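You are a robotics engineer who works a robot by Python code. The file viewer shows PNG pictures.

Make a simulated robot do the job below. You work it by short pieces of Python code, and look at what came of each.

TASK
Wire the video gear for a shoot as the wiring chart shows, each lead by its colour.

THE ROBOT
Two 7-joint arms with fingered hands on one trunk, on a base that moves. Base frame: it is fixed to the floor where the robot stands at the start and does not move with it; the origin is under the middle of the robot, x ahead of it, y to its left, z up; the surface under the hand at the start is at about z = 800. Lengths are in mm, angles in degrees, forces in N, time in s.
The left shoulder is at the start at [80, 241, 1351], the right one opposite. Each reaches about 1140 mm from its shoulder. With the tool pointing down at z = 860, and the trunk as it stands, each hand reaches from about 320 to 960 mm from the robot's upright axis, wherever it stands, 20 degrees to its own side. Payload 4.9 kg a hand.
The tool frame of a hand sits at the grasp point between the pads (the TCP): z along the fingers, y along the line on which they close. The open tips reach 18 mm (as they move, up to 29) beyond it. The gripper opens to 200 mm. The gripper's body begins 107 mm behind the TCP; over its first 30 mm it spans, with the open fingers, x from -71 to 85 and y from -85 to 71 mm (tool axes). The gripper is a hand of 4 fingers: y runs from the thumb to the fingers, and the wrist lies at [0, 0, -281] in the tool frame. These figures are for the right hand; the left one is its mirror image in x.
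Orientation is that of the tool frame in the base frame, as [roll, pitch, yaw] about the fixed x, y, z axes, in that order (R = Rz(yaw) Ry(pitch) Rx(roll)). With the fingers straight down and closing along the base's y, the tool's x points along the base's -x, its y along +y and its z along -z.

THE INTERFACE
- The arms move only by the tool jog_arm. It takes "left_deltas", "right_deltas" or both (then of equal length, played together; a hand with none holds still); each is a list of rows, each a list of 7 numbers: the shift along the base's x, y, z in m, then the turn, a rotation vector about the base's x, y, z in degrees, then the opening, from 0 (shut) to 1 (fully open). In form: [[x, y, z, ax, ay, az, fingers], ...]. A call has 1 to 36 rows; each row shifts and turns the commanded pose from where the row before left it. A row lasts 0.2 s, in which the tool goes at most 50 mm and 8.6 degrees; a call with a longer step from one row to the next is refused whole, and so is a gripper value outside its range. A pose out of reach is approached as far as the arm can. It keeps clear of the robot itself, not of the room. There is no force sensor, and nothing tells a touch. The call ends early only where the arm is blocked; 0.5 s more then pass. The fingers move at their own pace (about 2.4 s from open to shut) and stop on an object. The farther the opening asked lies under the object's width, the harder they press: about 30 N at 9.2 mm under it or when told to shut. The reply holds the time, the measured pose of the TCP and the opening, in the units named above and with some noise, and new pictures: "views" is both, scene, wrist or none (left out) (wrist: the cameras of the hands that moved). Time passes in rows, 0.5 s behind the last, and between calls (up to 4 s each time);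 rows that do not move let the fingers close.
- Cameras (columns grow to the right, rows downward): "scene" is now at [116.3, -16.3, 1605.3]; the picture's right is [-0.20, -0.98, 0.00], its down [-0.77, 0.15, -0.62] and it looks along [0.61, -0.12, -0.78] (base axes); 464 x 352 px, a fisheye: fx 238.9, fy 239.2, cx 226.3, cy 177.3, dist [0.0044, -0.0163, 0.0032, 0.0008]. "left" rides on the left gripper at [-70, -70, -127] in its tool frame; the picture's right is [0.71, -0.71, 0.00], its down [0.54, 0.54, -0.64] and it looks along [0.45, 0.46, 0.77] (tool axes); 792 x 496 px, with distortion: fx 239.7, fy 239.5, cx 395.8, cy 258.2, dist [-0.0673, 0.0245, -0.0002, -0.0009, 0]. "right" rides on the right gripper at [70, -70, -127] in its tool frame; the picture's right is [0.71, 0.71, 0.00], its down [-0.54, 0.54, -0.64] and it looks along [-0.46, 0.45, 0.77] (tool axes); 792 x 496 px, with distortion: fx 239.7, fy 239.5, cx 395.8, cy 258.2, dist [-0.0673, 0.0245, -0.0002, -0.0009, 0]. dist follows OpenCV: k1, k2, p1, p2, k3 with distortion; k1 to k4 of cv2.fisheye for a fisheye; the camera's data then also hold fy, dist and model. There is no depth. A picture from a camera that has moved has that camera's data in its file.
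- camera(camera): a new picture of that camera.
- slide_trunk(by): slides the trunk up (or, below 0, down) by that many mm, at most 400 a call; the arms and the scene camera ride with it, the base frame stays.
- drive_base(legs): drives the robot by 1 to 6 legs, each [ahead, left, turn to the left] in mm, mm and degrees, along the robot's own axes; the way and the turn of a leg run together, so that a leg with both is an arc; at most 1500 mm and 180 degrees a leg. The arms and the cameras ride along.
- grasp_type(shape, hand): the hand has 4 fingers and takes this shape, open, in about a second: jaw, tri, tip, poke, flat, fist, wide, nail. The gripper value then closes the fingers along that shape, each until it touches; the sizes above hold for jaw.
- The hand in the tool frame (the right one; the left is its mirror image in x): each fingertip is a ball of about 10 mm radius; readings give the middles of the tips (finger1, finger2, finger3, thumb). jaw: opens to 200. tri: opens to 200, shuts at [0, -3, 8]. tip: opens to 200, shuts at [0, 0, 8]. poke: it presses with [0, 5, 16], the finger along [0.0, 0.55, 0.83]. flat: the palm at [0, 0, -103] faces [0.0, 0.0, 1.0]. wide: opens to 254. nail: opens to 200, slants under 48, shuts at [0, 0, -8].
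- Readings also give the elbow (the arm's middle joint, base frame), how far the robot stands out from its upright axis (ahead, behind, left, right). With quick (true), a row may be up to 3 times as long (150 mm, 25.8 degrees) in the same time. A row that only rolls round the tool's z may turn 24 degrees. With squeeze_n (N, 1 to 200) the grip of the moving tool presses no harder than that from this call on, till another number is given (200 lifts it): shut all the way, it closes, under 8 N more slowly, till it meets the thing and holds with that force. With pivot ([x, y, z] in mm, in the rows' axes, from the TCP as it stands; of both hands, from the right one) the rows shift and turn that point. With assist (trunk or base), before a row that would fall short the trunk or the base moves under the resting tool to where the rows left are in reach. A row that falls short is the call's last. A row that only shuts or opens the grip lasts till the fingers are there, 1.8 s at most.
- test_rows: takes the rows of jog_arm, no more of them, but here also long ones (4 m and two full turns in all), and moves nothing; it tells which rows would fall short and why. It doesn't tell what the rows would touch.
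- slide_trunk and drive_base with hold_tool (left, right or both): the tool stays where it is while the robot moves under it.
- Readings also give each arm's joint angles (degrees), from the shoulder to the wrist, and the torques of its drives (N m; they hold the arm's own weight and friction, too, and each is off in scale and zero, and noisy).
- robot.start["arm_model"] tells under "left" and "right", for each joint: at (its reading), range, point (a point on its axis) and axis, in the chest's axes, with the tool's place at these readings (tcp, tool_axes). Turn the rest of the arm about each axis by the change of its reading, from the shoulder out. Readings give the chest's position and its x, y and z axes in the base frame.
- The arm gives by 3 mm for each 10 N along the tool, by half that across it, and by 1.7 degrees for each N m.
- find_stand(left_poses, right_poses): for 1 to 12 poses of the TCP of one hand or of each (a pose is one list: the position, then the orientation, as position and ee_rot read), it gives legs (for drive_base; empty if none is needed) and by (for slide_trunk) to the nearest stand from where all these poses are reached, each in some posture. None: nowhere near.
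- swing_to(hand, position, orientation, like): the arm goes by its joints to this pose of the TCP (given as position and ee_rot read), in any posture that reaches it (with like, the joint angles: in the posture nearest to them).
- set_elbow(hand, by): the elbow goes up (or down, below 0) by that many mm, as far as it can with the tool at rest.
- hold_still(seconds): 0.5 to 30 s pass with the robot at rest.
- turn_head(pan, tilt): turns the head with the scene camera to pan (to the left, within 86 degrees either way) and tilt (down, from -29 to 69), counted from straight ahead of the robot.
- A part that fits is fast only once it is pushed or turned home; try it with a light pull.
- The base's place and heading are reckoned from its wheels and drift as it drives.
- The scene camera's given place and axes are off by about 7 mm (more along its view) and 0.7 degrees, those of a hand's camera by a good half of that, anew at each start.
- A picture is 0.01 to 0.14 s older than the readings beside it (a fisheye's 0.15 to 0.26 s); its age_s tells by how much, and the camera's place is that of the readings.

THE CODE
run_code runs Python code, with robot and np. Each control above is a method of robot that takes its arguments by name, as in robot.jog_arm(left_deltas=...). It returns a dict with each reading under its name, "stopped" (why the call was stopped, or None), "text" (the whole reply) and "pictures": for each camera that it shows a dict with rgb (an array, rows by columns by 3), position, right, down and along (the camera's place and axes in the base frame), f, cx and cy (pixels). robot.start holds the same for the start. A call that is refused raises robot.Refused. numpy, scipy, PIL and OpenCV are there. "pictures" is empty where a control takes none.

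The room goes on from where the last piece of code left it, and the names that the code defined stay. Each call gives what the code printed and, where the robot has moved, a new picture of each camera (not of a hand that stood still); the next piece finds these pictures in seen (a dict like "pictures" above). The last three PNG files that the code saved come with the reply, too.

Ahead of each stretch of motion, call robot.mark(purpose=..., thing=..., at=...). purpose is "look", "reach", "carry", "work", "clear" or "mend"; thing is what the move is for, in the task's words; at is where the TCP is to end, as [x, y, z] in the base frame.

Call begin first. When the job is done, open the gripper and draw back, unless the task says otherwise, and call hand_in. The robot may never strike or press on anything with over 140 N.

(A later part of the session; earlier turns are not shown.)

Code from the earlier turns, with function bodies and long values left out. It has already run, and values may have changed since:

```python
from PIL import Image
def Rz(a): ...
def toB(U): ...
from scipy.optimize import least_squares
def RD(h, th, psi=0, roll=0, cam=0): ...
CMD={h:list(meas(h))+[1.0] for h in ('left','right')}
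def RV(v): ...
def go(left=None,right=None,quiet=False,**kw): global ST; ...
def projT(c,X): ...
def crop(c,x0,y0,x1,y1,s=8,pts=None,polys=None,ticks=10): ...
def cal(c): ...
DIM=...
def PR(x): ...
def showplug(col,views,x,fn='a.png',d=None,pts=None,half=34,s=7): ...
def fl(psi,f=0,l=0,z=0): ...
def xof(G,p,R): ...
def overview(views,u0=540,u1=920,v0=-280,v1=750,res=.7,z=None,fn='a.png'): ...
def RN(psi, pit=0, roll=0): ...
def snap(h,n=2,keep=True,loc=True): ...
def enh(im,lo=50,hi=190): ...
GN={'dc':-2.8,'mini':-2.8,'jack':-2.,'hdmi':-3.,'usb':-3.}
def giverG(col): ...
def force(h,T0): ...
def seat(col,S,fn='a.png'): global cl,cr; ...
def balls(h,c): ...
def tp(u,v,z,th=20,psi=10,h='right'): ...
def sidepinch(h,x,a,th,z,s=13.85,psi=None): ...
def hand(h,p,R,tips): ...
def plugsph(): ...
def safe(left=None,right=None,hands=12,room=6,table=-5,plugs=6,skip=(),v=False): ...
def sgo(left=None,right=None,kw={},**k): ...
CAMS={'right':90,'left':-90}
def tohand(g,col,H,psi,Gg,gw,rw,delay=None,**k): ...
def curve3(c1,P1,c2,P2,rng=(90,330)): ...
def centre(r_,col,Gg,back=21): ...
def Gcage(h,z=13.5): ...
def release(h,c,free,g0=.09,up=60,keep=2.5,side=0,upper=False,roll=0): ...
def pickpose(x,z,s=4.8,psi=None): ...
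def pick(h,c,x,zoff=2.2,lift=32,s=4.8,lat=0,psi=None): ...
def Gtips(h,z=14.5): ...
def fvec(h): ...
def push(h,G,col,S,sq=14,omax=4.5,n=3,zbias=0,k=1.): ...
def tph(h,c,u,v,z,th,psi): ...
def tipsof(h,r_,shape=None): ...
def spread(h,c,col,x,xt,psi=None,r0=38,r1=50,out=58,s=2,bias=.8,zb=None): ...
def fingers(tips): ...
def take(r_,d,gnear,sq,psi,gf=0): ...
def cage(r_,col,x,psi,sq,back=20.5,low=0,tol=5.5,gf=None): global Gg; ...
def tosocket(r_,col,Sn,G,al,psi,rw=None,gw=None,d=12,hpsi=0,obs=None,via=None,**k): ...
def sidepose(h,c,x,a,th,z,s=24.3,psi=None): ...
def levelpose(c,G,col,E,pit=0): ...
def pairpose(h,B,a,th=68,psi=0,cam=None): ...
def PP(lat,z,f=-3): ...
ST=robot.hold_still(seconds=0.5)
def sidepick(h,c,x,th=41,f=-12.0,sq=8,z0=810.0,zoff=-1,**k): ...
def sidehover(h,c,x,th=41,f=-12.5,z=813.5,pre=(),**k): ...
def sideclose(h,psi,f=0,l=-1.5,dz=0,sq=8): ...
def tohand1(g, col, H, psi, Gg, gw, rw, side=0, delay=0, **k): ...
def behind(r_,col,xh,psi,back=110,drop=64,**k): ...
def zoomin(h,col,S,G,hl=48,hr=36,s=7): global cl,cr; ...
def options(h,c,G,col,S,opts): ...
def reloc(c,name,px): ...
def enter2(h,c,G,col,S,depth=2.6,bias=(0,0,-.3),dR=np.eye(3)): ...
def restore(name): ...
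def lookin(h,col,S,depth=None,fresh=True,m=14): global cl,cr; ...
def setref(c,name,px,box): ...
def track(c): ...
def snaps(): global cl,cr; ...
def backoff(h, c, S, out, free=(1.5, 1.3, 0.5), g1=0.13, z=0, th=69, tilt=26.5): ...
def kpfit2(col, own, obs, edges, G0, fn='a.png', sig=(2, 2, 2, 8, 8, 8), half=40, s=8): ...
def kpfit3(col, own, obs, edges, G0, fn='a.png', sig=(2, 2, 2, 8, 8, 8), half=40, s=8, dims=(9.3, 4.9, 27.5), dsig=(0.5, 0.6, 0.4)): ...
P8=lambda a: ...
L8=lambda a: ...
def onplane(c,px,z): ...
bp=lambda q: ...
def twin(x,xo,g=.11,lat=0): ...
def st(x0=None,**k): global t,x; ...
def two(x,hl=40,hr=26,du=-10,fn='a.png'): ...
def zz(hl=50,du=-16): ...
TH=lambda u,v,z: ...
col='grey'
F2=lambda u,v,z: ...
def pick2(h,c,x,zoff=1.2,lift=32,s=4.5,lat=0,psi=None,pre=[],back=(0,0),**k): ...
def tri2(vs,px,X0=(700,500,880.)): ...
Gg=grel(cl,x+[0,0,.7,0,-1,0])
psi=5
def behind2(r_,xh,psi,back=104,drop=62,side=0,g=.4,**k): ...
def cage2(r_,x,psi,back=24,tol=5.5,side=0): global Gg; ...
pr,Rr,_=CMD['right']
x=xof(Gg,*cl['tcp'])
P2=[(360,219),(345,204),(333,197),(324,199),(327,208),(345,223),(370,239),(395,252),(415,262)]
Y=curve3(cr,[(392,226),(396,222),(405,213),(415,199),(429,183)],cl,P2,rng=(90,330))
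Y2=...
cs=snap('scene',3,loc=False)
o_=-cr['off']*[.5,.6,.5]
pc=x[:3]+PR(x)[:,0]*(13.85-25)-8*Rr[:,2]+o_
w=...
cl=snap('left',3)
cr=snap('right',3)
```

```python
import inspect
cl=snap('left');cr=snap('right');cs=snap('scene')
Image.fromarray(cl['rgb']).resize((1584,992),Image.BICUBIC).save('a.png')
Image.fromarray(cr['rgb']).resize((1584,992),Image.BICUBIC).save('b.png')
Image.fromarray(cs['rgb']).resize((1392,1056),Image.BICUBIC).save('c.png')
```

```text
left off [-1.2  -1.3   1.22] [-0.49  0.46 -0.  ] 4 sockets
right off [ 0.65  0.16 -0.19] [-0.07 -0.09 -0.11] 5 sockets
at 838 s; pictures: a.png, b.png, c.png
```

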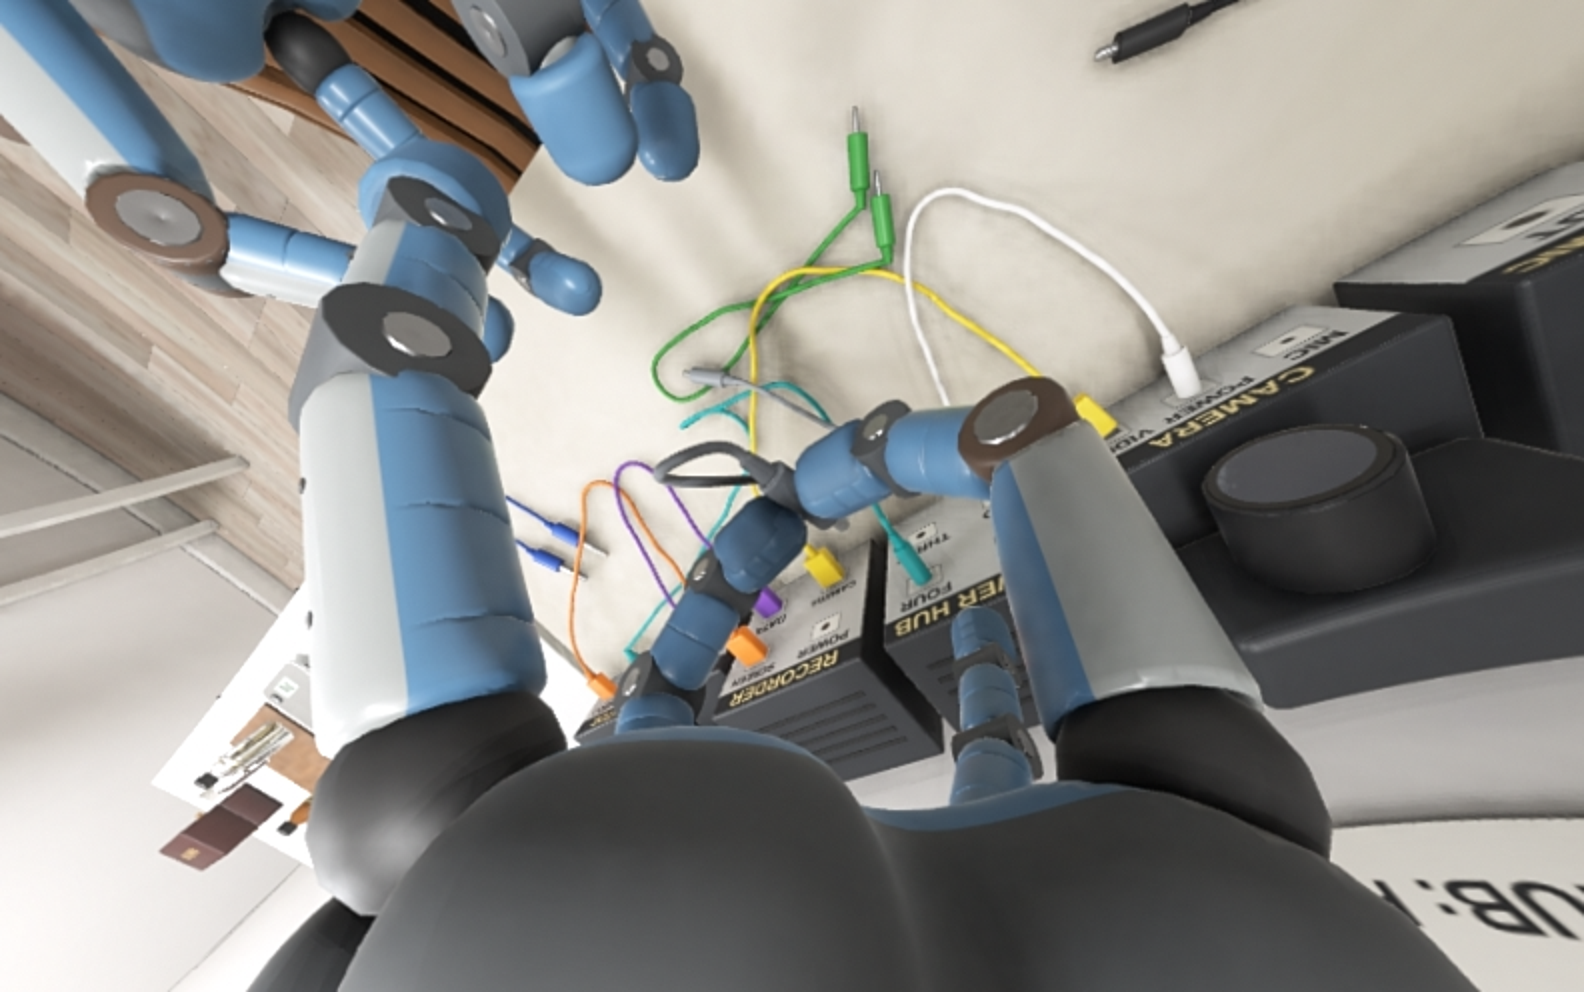

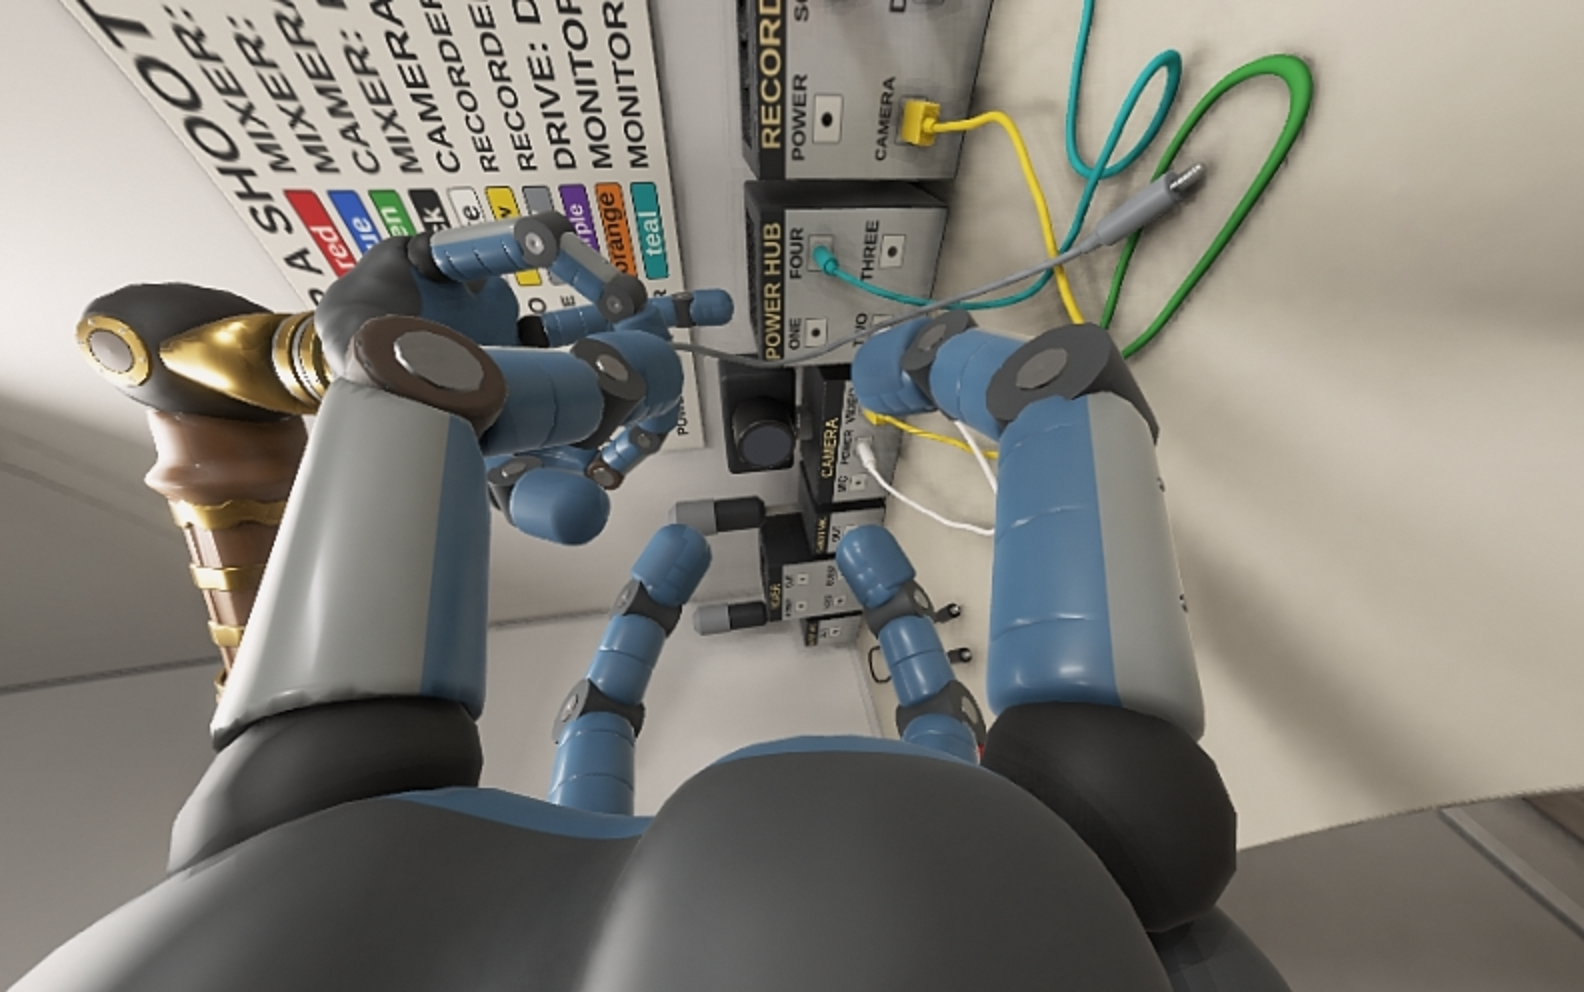

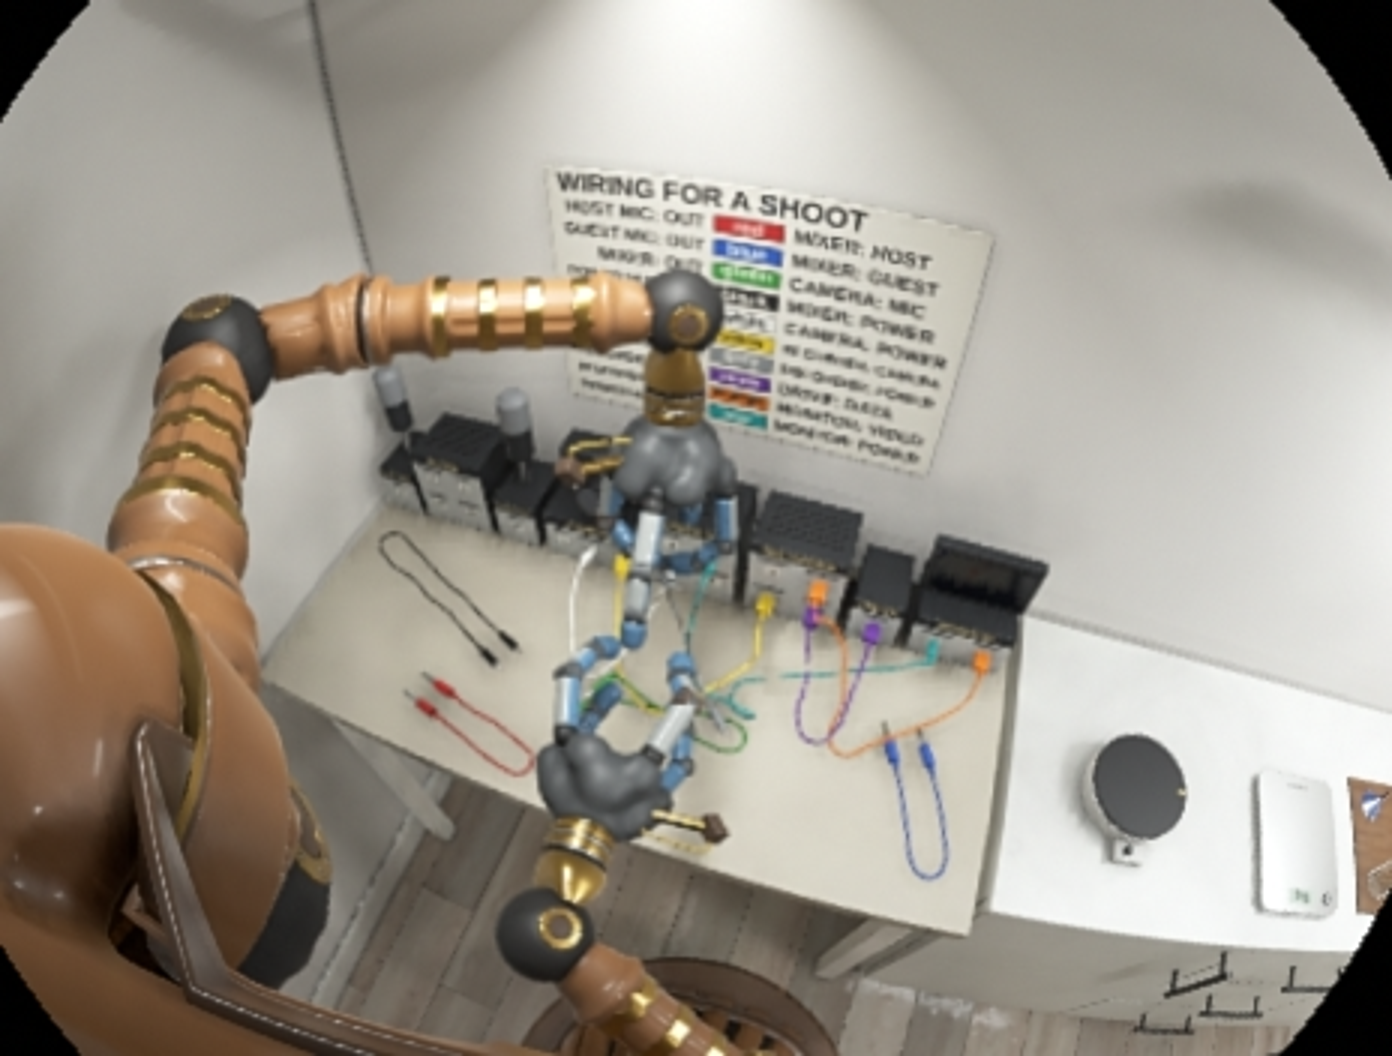

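```python
print(CMD['left'],CMD['right'])
print(tri2([cl,cr],[(345,187.5),(600,84)]),tri2([cl,cr],[(361.5,190),(554,116)]))
```

```text
[array([ 783.31,  190.97, 1004.94]), array([[ 0.96,  0.09, -0.26],
       [ 0.08, -1.  , -0.02],
       [-0.26,  0.  , -0.97]]), 0] [array([653.73, 168.27, 965.85]), array([[-0.06, -0.18,  0.98],
       [-0.72,  0.69,  0.09],
       [-0.7 , -0.7 , -0.17]]), 0.4]
(array([714.08,  86.39, 798.74]), array([-0.05,  0.11,  0.02,  0.05])) (array([732.6 , 111.06, 809.82]), array([ 0.29, -0.71, -0.17, -0.4 ]))
at 838 s; pictures: none, as the robot has not moved
```

```python
cam=CAMS['right']
wr=[((650,90,975),RD('right',79,8,0,cam),.4,30,5),((665,-80,1000),RD('right',74,16,0,cam),.4,45,5),((720,-260,1010),RD('right',70,25,0,cam),.4,40,5)]
wl=[(None,None,None)]*4+[((785,150,1090),RN(8,-5),0,28,6),((790,115,1180),RN(14,8),0,28,6),((770,85,1245),RN(25,20),0,26,6),((690,-20,1245),RN(50,22),0,22,5)]
safe(left=wl,right=wr,v=True)
robot.mark(purpose='mend',thing='grey lead, lifted to hang straight',at=toB(np.array([690,-20,1245.])).tolist())
go(left=wl,right=wr,squeeze_n=8);print(ST['left_finger_gap'])
cl=snap('left');cr=snap('right');cs=snap('scene')
Image.fromarray(cl['rgb']).resize((1584,992),Image.BICUBIC).save('a.png')
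Image.fromarray(cr['rgb']).resize((1584,992),Image.BICUBIC).save('b.png')
Image.fromarray(cs['rgb']).resize((1392,1056),Image.BICUBIC).save('c.png')
```

```text
{'l:hub': (20.4, 0, 36), 'b:hands': (4.4, 0, 0, 39)} 22 rows
left [  16.   86.  -98.  109.   86. -115.  -26.    0.] [ 50. 103. -68. 128. 100. -89.  67.   0.]
right [ -64.  -40.  -51.  119.  -77.  -66. -172.    0.] [ -0. -12.  22. 147.  53. -35. -74.  21.]
Traceback (most recent call last):
  File "code473", line 4, in <module>
    safe(left=wl,right=wr,v=True)
    ~~~~^^^^^^^^^^^^^^^^^^^^^^^^^
  File "code151", line 33, in safe
    if bad: raise RuntimeError(str(bad))
            ^^^^^^^^^^^^^^^^^^^^^^^^^^^^
RuntimeError: {('b', 'hands'): (4.4, 0, 0, 39), 'reach': 'right hand would fall short: row 7, 8, 9, 10, 11, 12 (row 7: joint 4 at its end (1 is at the shoulder); short by 18.0 mm and 1.0 degrees; another posture of the arm reaches the last pose; with assist the robot looks for a place from which the rows are in reach)\nleft fingertips at the last pose, as n'}
at 838 s; pictures: scene
```

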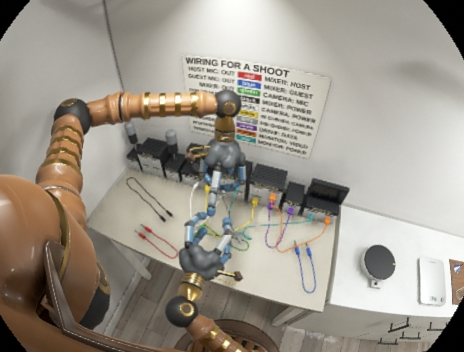

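```python
wr=[((655,100,950),RD('right',79,8,0,cam),.4,26,5),((700,-40,960),RD('right',78,16,0,cam),.4,45,5),((745,-250,990),RD('right',72,25,0,cam),.4,40,5)]
safe(left=wl,right=wr,v=True,hands=3)
robot.mark(purpose='mend',thing='grey lead, lifted to hang straight',at=toB(np.array([690,-20,1245.])).tolist())
go(left=wl,right=wr,squeeze_n=8);print(ST['left_finger_gap'])
cl=snap('left');cr=snap('right');cs=snap('scene')
def big3():
    Image.fromarray(cl['rgb']).resize((1584,992),Image.BICUBIC).save('a.png')
    Image.fromarray(cr['rgb']).resize((1584,992),Image.BICUBIC).save('b.png')
    Image.fromarray(cs['rgb']).resize((1392,1056),Image.BICUBIC).save('c.png')
big3()
```

```text
{'l:hub': (20.4, 0, 36), 'b:hands': (10.2, 0, 0, 40)} 22 rows
left [  16.   86.  -98.  109.   86. -115.  -26.    0.] [ 50. 103. -68. 128. 100. -89.  67.   0.]
right [ -62.  -36.  -49.  118.  -77.  -67. -172.    0.] [  4. -11.  24. 143.  51. -30. -72.   0.]
left pos [ 689.98  -22.1  1246.2 ] err [-0.02 -2.1   1.2 ] rot [-0.37  0.19 -0.14] gap 4.9 q [  19.   114.8  -82.1  124.1  105.7 -102.1   65.1] el [ 691.64  309.28 1544.1 ]
right pos [ 744.87 -250.31  990.4 ] err [-0.13 -0.31  0.4 ] rot [ 0.03  0.09 -0.05] gap 80.5 q [ -60.   -53.7   44.6  142.5   15.   -26.3 -114.3] el [ 143.92 -574.42 1060.4 ]
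4.9
left off [-1.2  -2.23  0.37] [-0.37  0.23 -0.09] 2 sockets
no sockets
right off [ 0.22 -0.61  0.66] [ 0.07  0.06 -0.07] 0 sockets
at 845 s; pictures: scene, right, left, a.png, b.png, c.png
```

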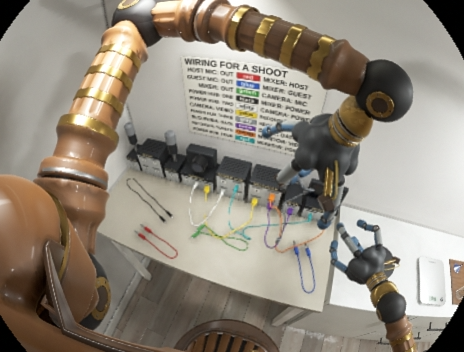

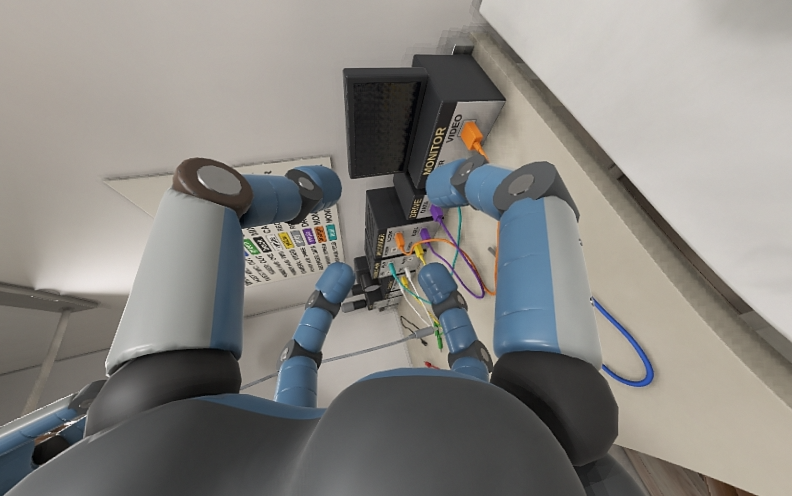

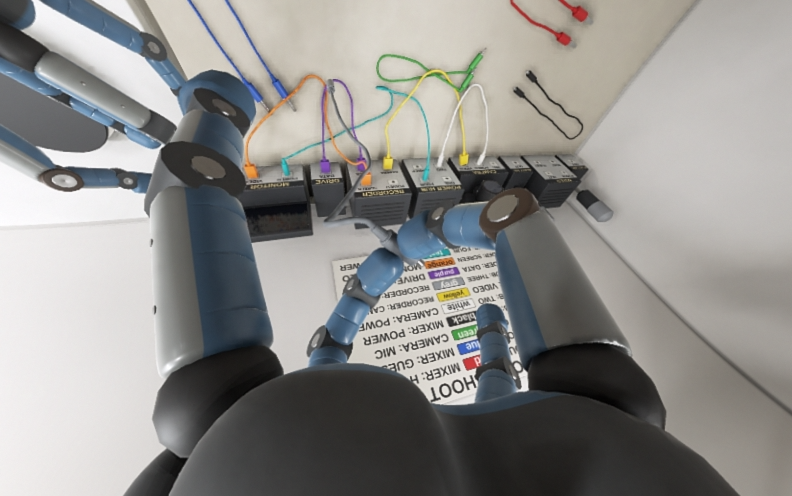

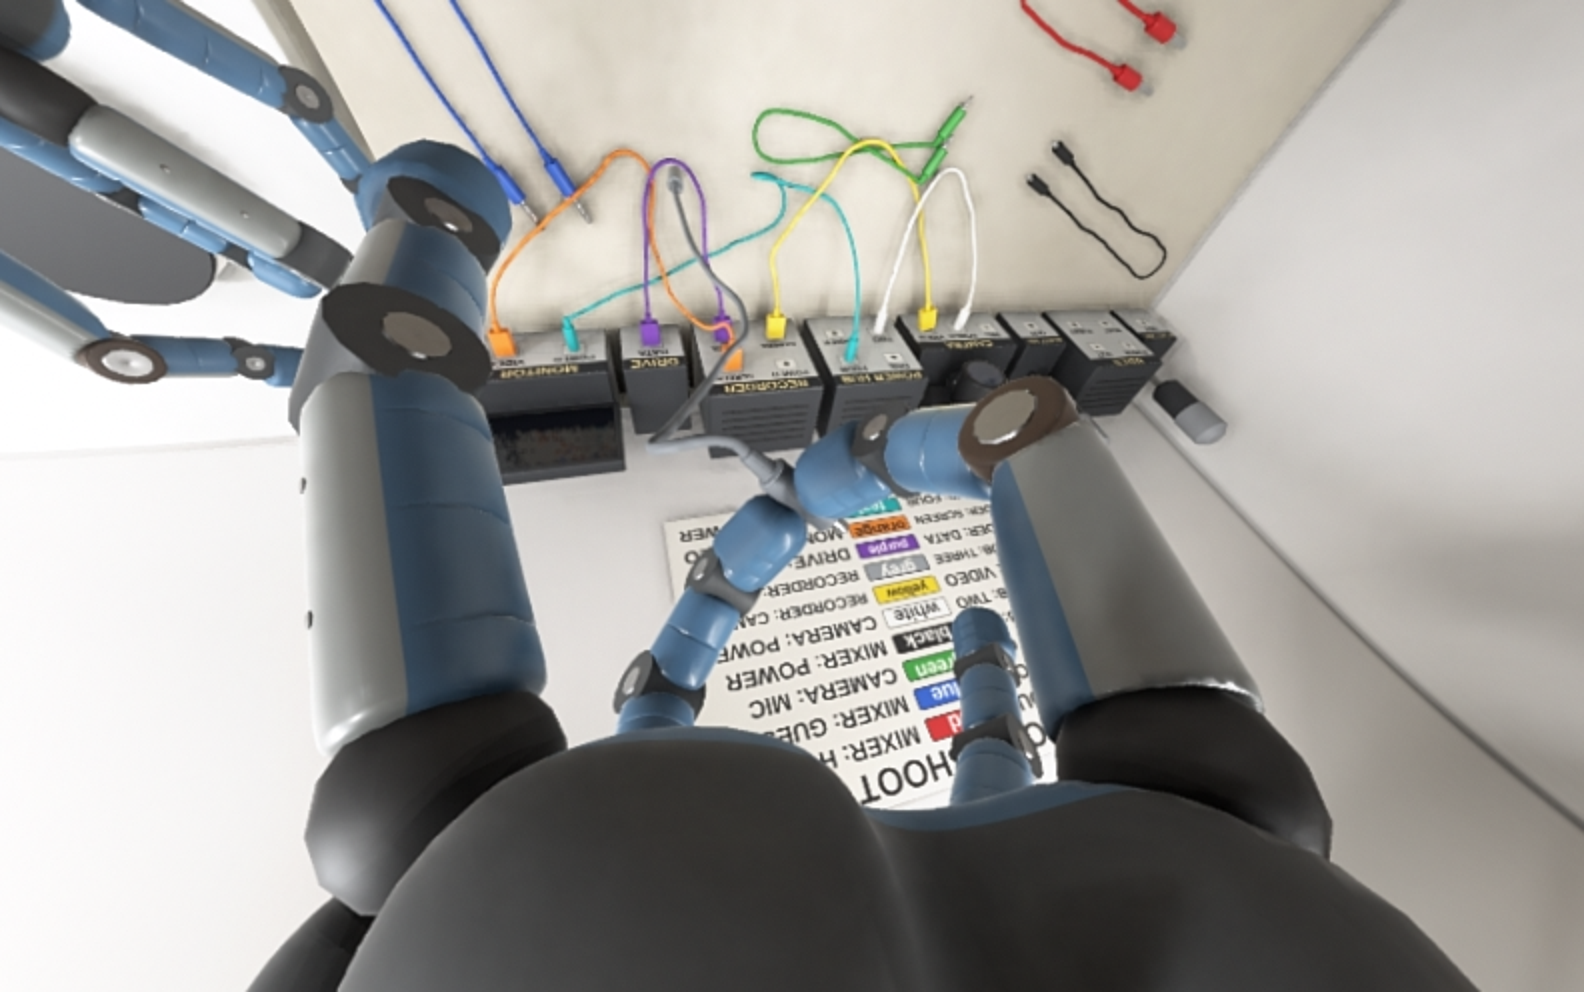

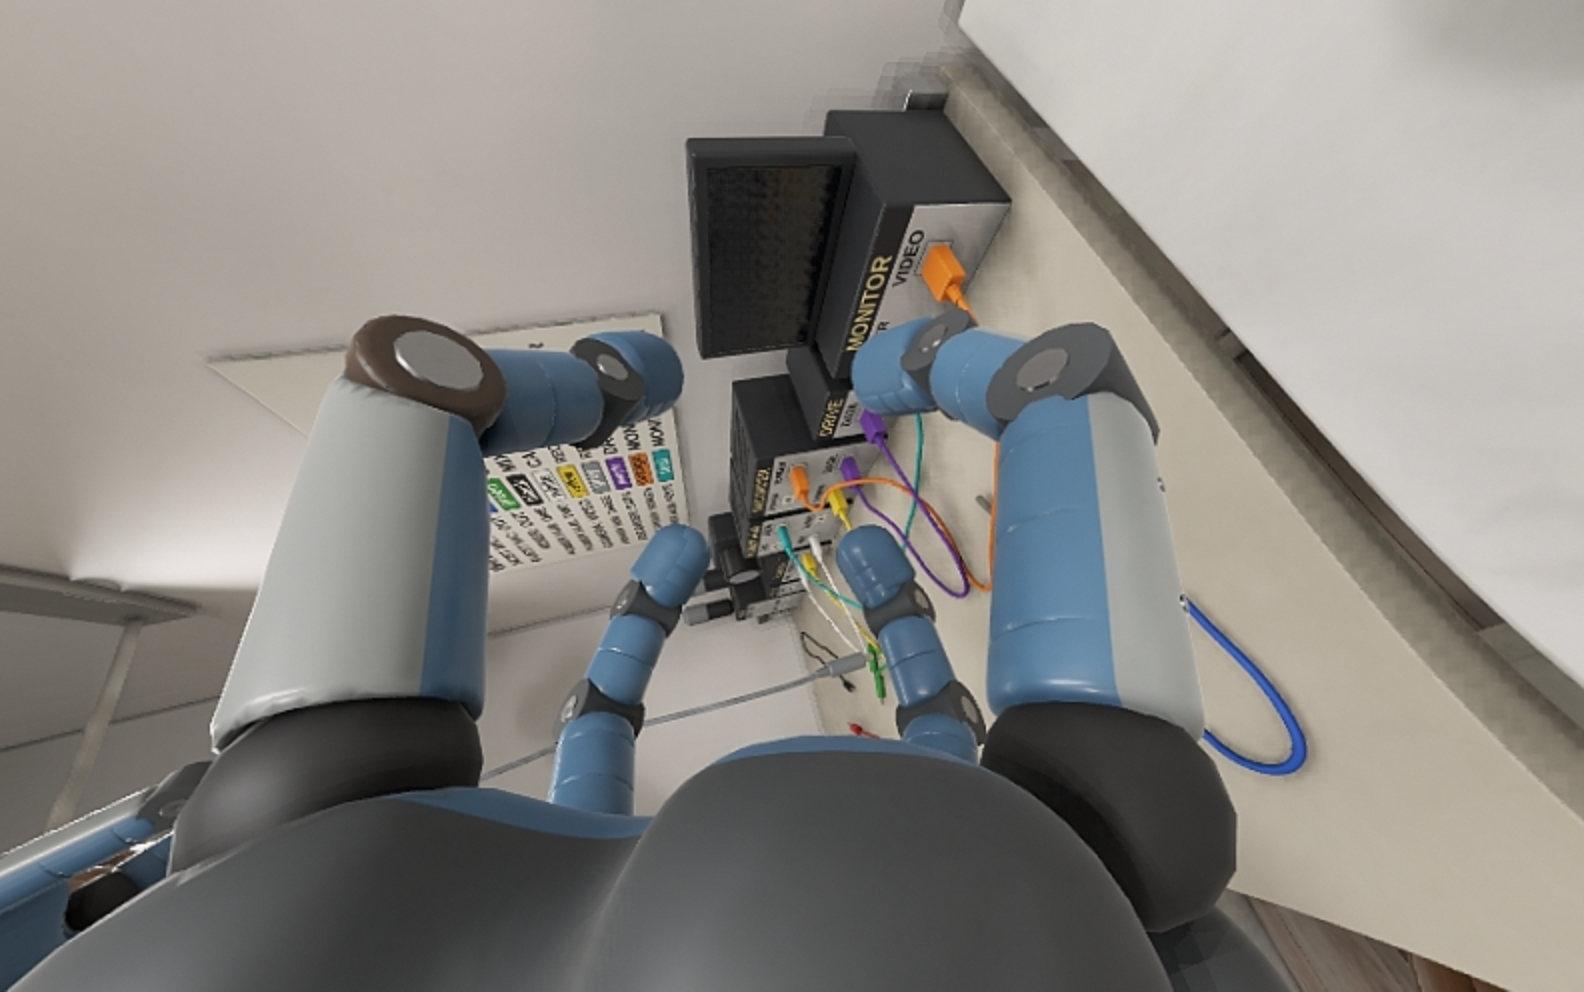

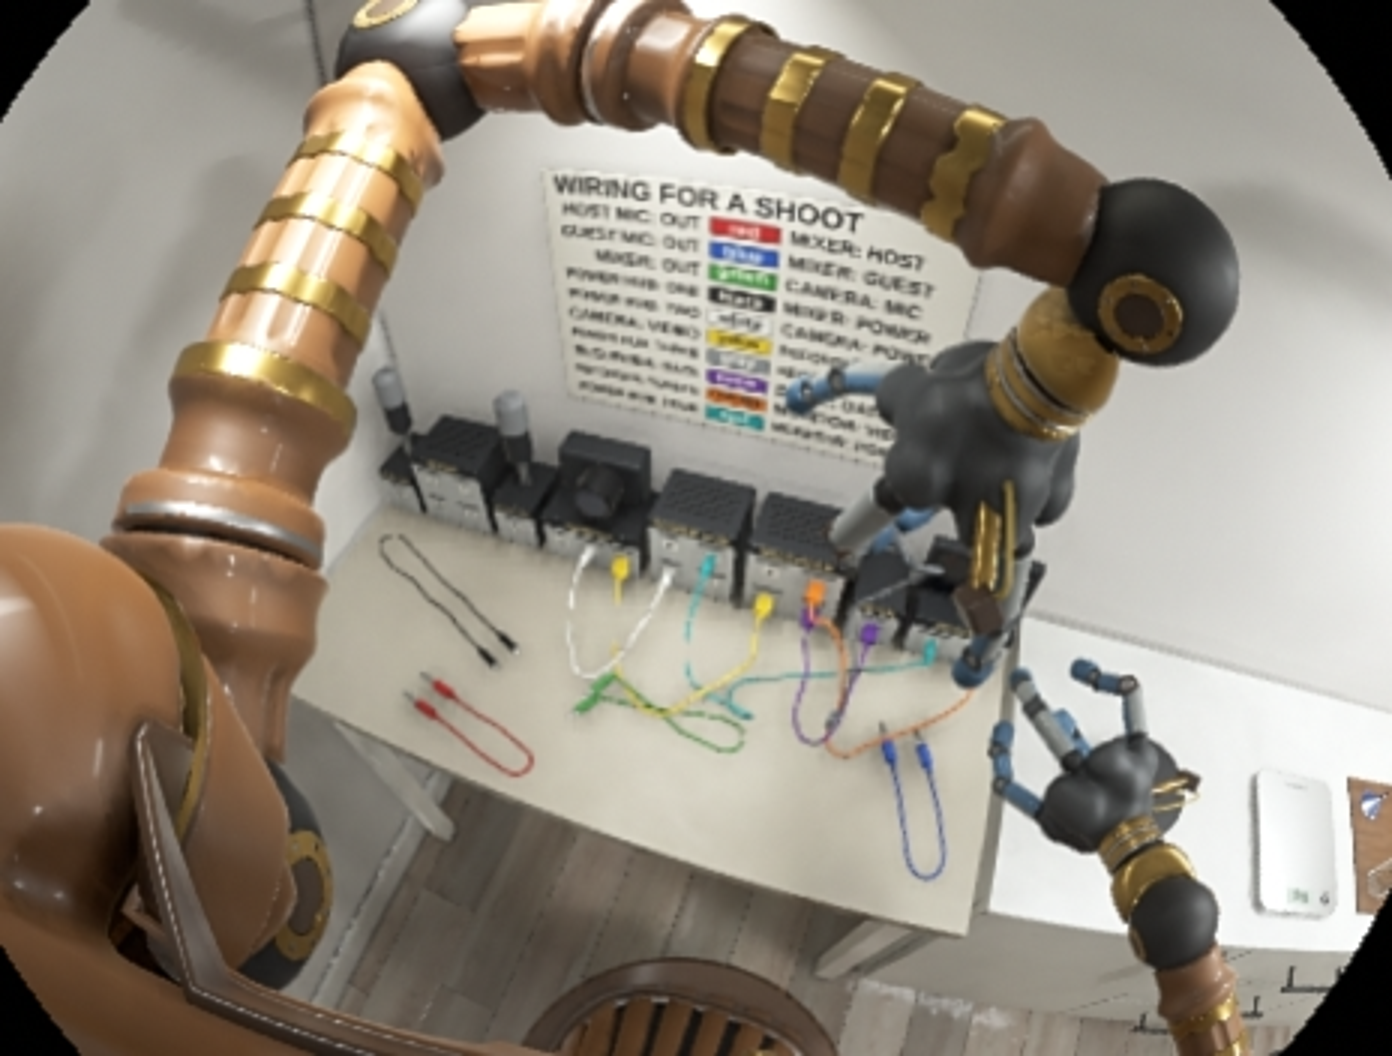

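```python
print(tri2([cl,cr],[(337.5,89),(424,331)],(690,-20,900)))
print(tri2([cl,cr],[(338.5,100),(406,337.5)],(690,-20,900)))
print(curve3(cl,[(343,115),(355,133),(368,150),(372,162),(366,178),(355,193),(340,208),(326,221)],cr,[(406,337),(380,344),(350,352),(322,360),(275,375),(243,388),(200,408),(150,432)],rng=(90,420)))
Image.fromarray(enh(crop(cal(cl),310,190,440,280,10),10,220)).save('a.png')
Image.fromarray(enh(crop(cal(cr),0,340,260,496,5),30,220)).save('b.png')
print(ST['left_fingertips'])
```

```text
(array([706.15, -25.84, 919.38]), array([ 0.01, -1.04, -0.71, -0.96]))
(array([707.27, -28.01, 950.62]), array([ 0.09, -2.94, -2.08, -2.74]))
[[ 704.21  -30.01 1015.55    0.16]
 [ 705.23  -22.04 1060.35    0.16]
 [ 704.52  -14.33 1099.34    0.13]
 [ 703.59  -15.01 1123.67    0.17]
 [ 699.38  -27.21 1155.07    0.1 ]
 [ 693.55  -41.49 1181.84    0.06]
 [ 687.3   -56.   1204.68    0.3 ]
 [ 682.75  -66.91 1220.8     0.28]]
[[-115.2, -0.1, 6.8], [0.9, 11.9, -8.5], [114.9, -0.3, 6.2], [0.1, -11.9, -7.6]]
at 845 s; pictures: a.png, b.png
```

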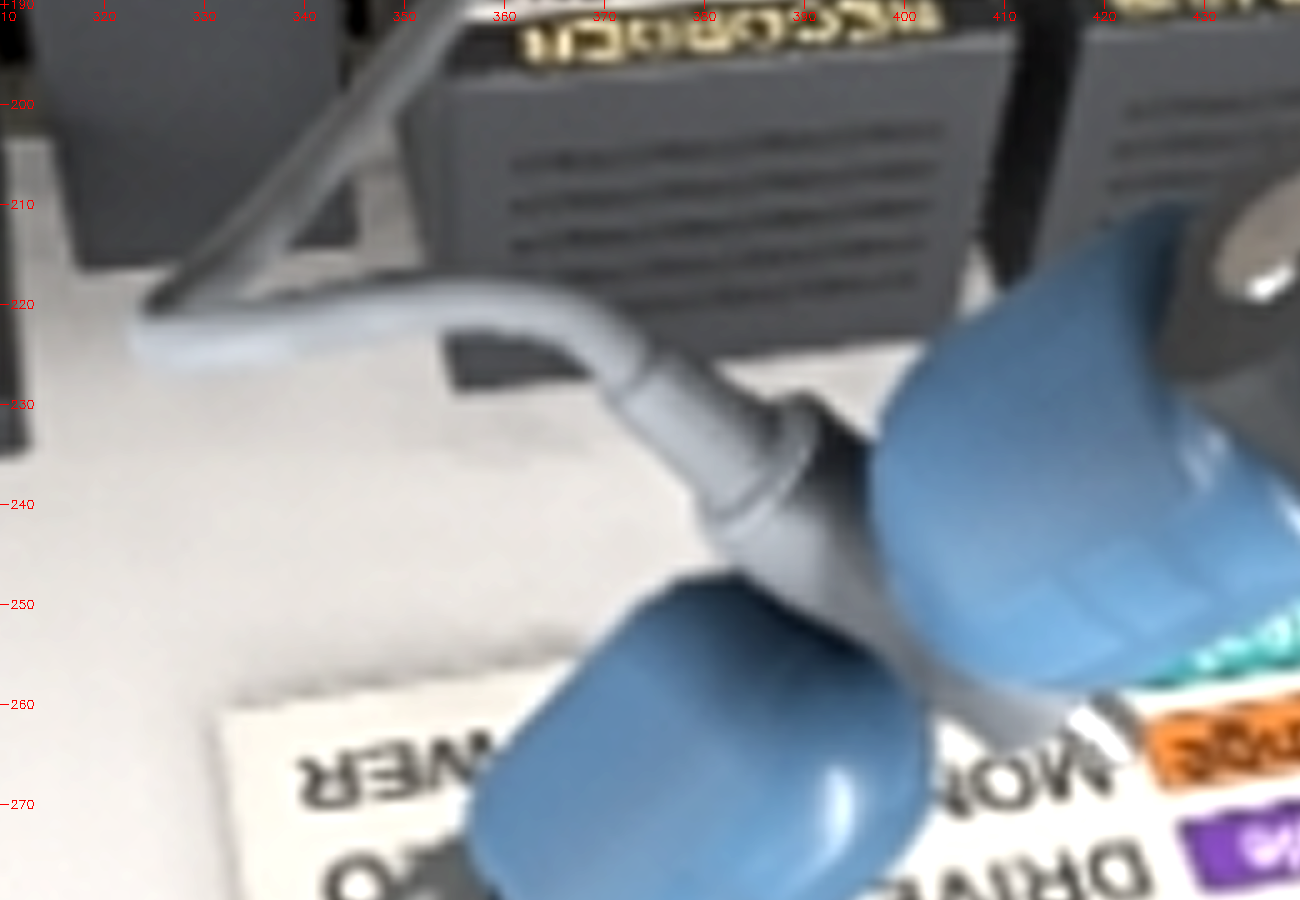

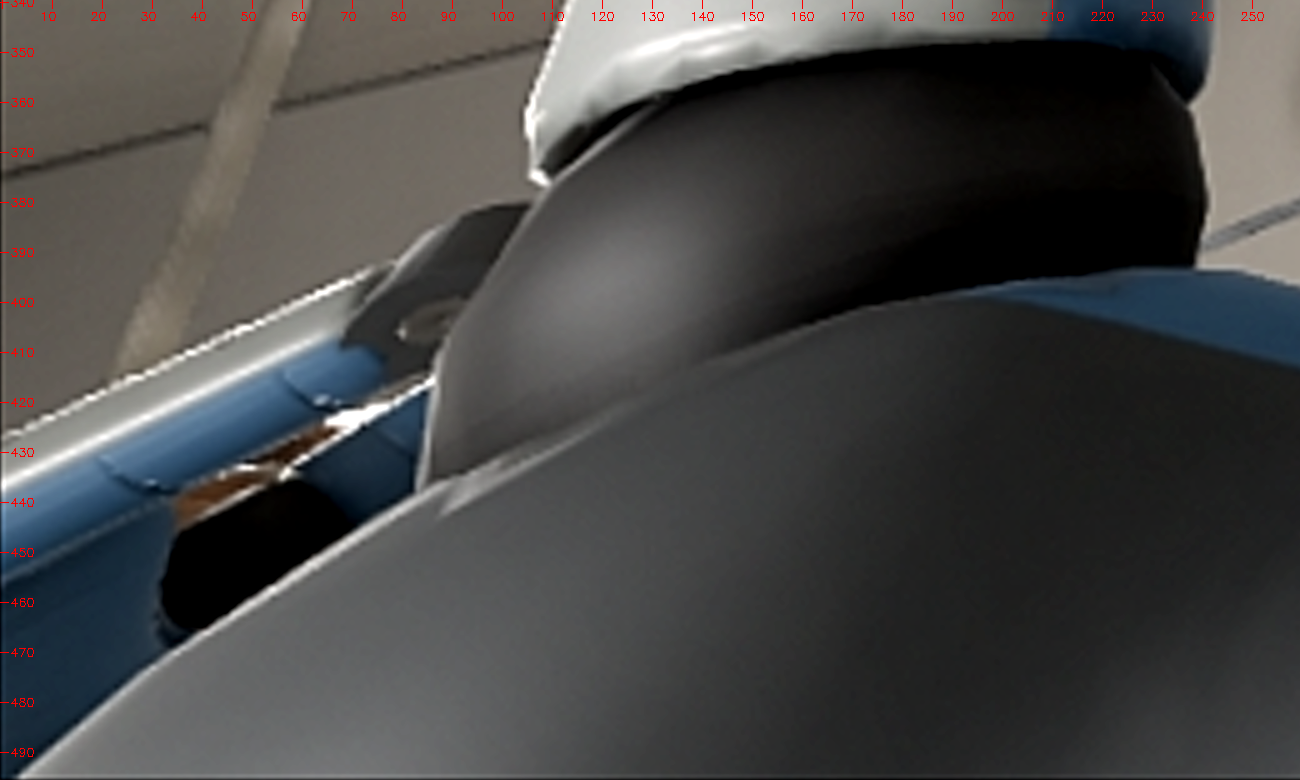

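```python
def intool(c,px,y=0.):
    cc=cal(c);p,R=c['tcp'];s_=least_squares(lambda a:projT(cc,(p+R@np.array([a[0],y,a[1]]))[None])[0]-px,[0,0]);return s_.x
for px in [(372.3,226.6),(385.3,236.4),(420,263)]:
    print(px,[intool(cl,px,y).round(1) for y in (-1,0,1)])
print(DIM,GN,Gg)
x=xof(giverG(col),*cl['tcp']);print(x);showplug(col,[cl],x,half=45,s=10)
Image.fromarray(enh(crop(cs,270,170,345,250,12,ticks=5),30,220)).save('b.png')
```

```text
(372.3, 226.6) [array([-24.5,  -4. ]), array([-23.8,  -2.1]), array([-23.1,  -0.2])]
(385.3, 236.4) [array([-13.6,  -3.4]), array([-12.8,  -1.5]), array([-11.9,   0.4])]
(420, 263) [array([19.4, -2.1]), array([20.8, -0.2]), array([22.1,  1.7])]
{'hdmi': {'L': 27.7, 'W': 19.4, 'H': 10.5, 'tl': 8, 'tw': 14, 'th': 4.5, 'box': 1}, 'usb': {'L': 27.5, 'W': 18.5, 'H': 10.5, 'tl': 8, 'tw': 12, 'th': 4.5, 'box': 1}, 'dc': {'L': 27.7, 'W': 11, 'H': 11, 'tl': 8.8, 'tw': 4.8, 'th': 4.8, 'box': 0}, 'mini': {'L': 28, 'W': 11, 'H': 11, 'tl': 14, 'tw': 3.5, 'th': 3.5, 'box': 0}, 'jack': {'L': 28, 'W': 13, 'H': 13, 'tl': 28, 'tw': 6.3, 'th': 6.3, 'box': 0}} {'dc': -2.8, 'mini': -2.8, 'jack': -2.0, 'hdmi': -3.0, 'usb': -3.0} (array([-5.29,  1.14, -1.67]), array([[ 1.  , -0.  , -0.05],
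       [-0.  , -1.  , -0.  ],
       [-0.05,  0.  , -1.  ]]))
[ 682.72  -29.45 1244.65   49.93   21.57   -0.07]
at 845 s; pictures: a.png, b.png
```

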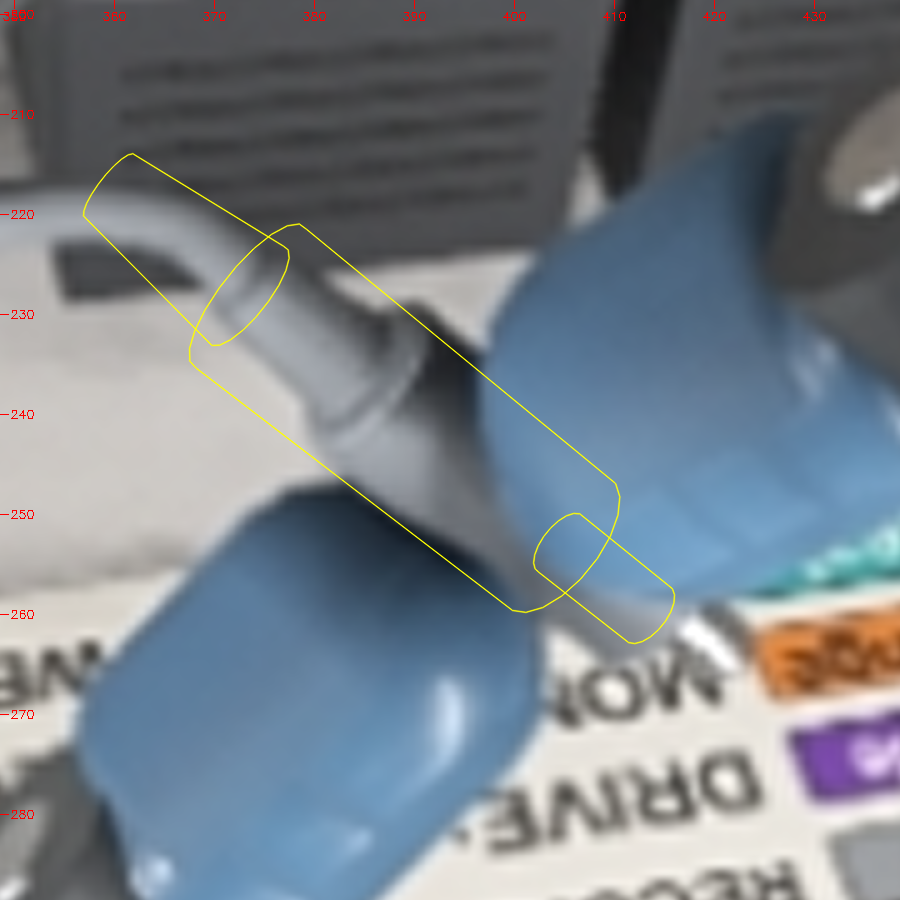

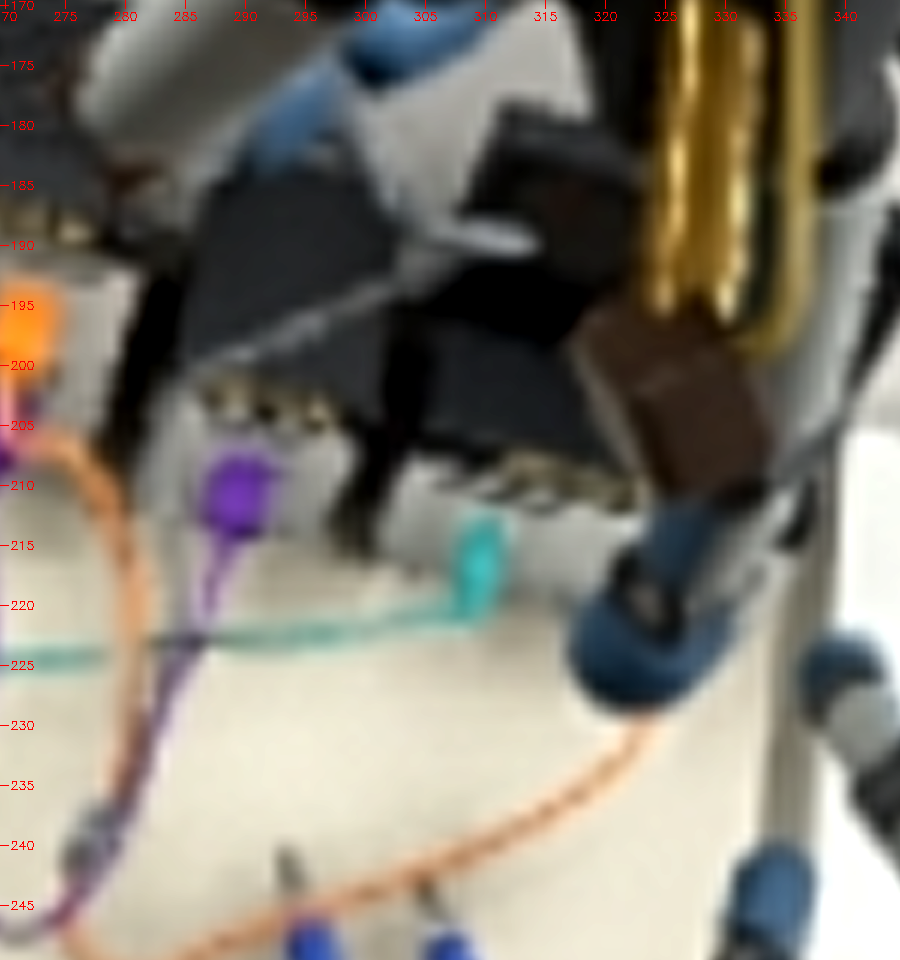

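```python
im=overview([cl,cs],u0=520,u1=920,v0=-280,v1=750,res=.7)
```

```text
at 845 s; pictures: a.png
```

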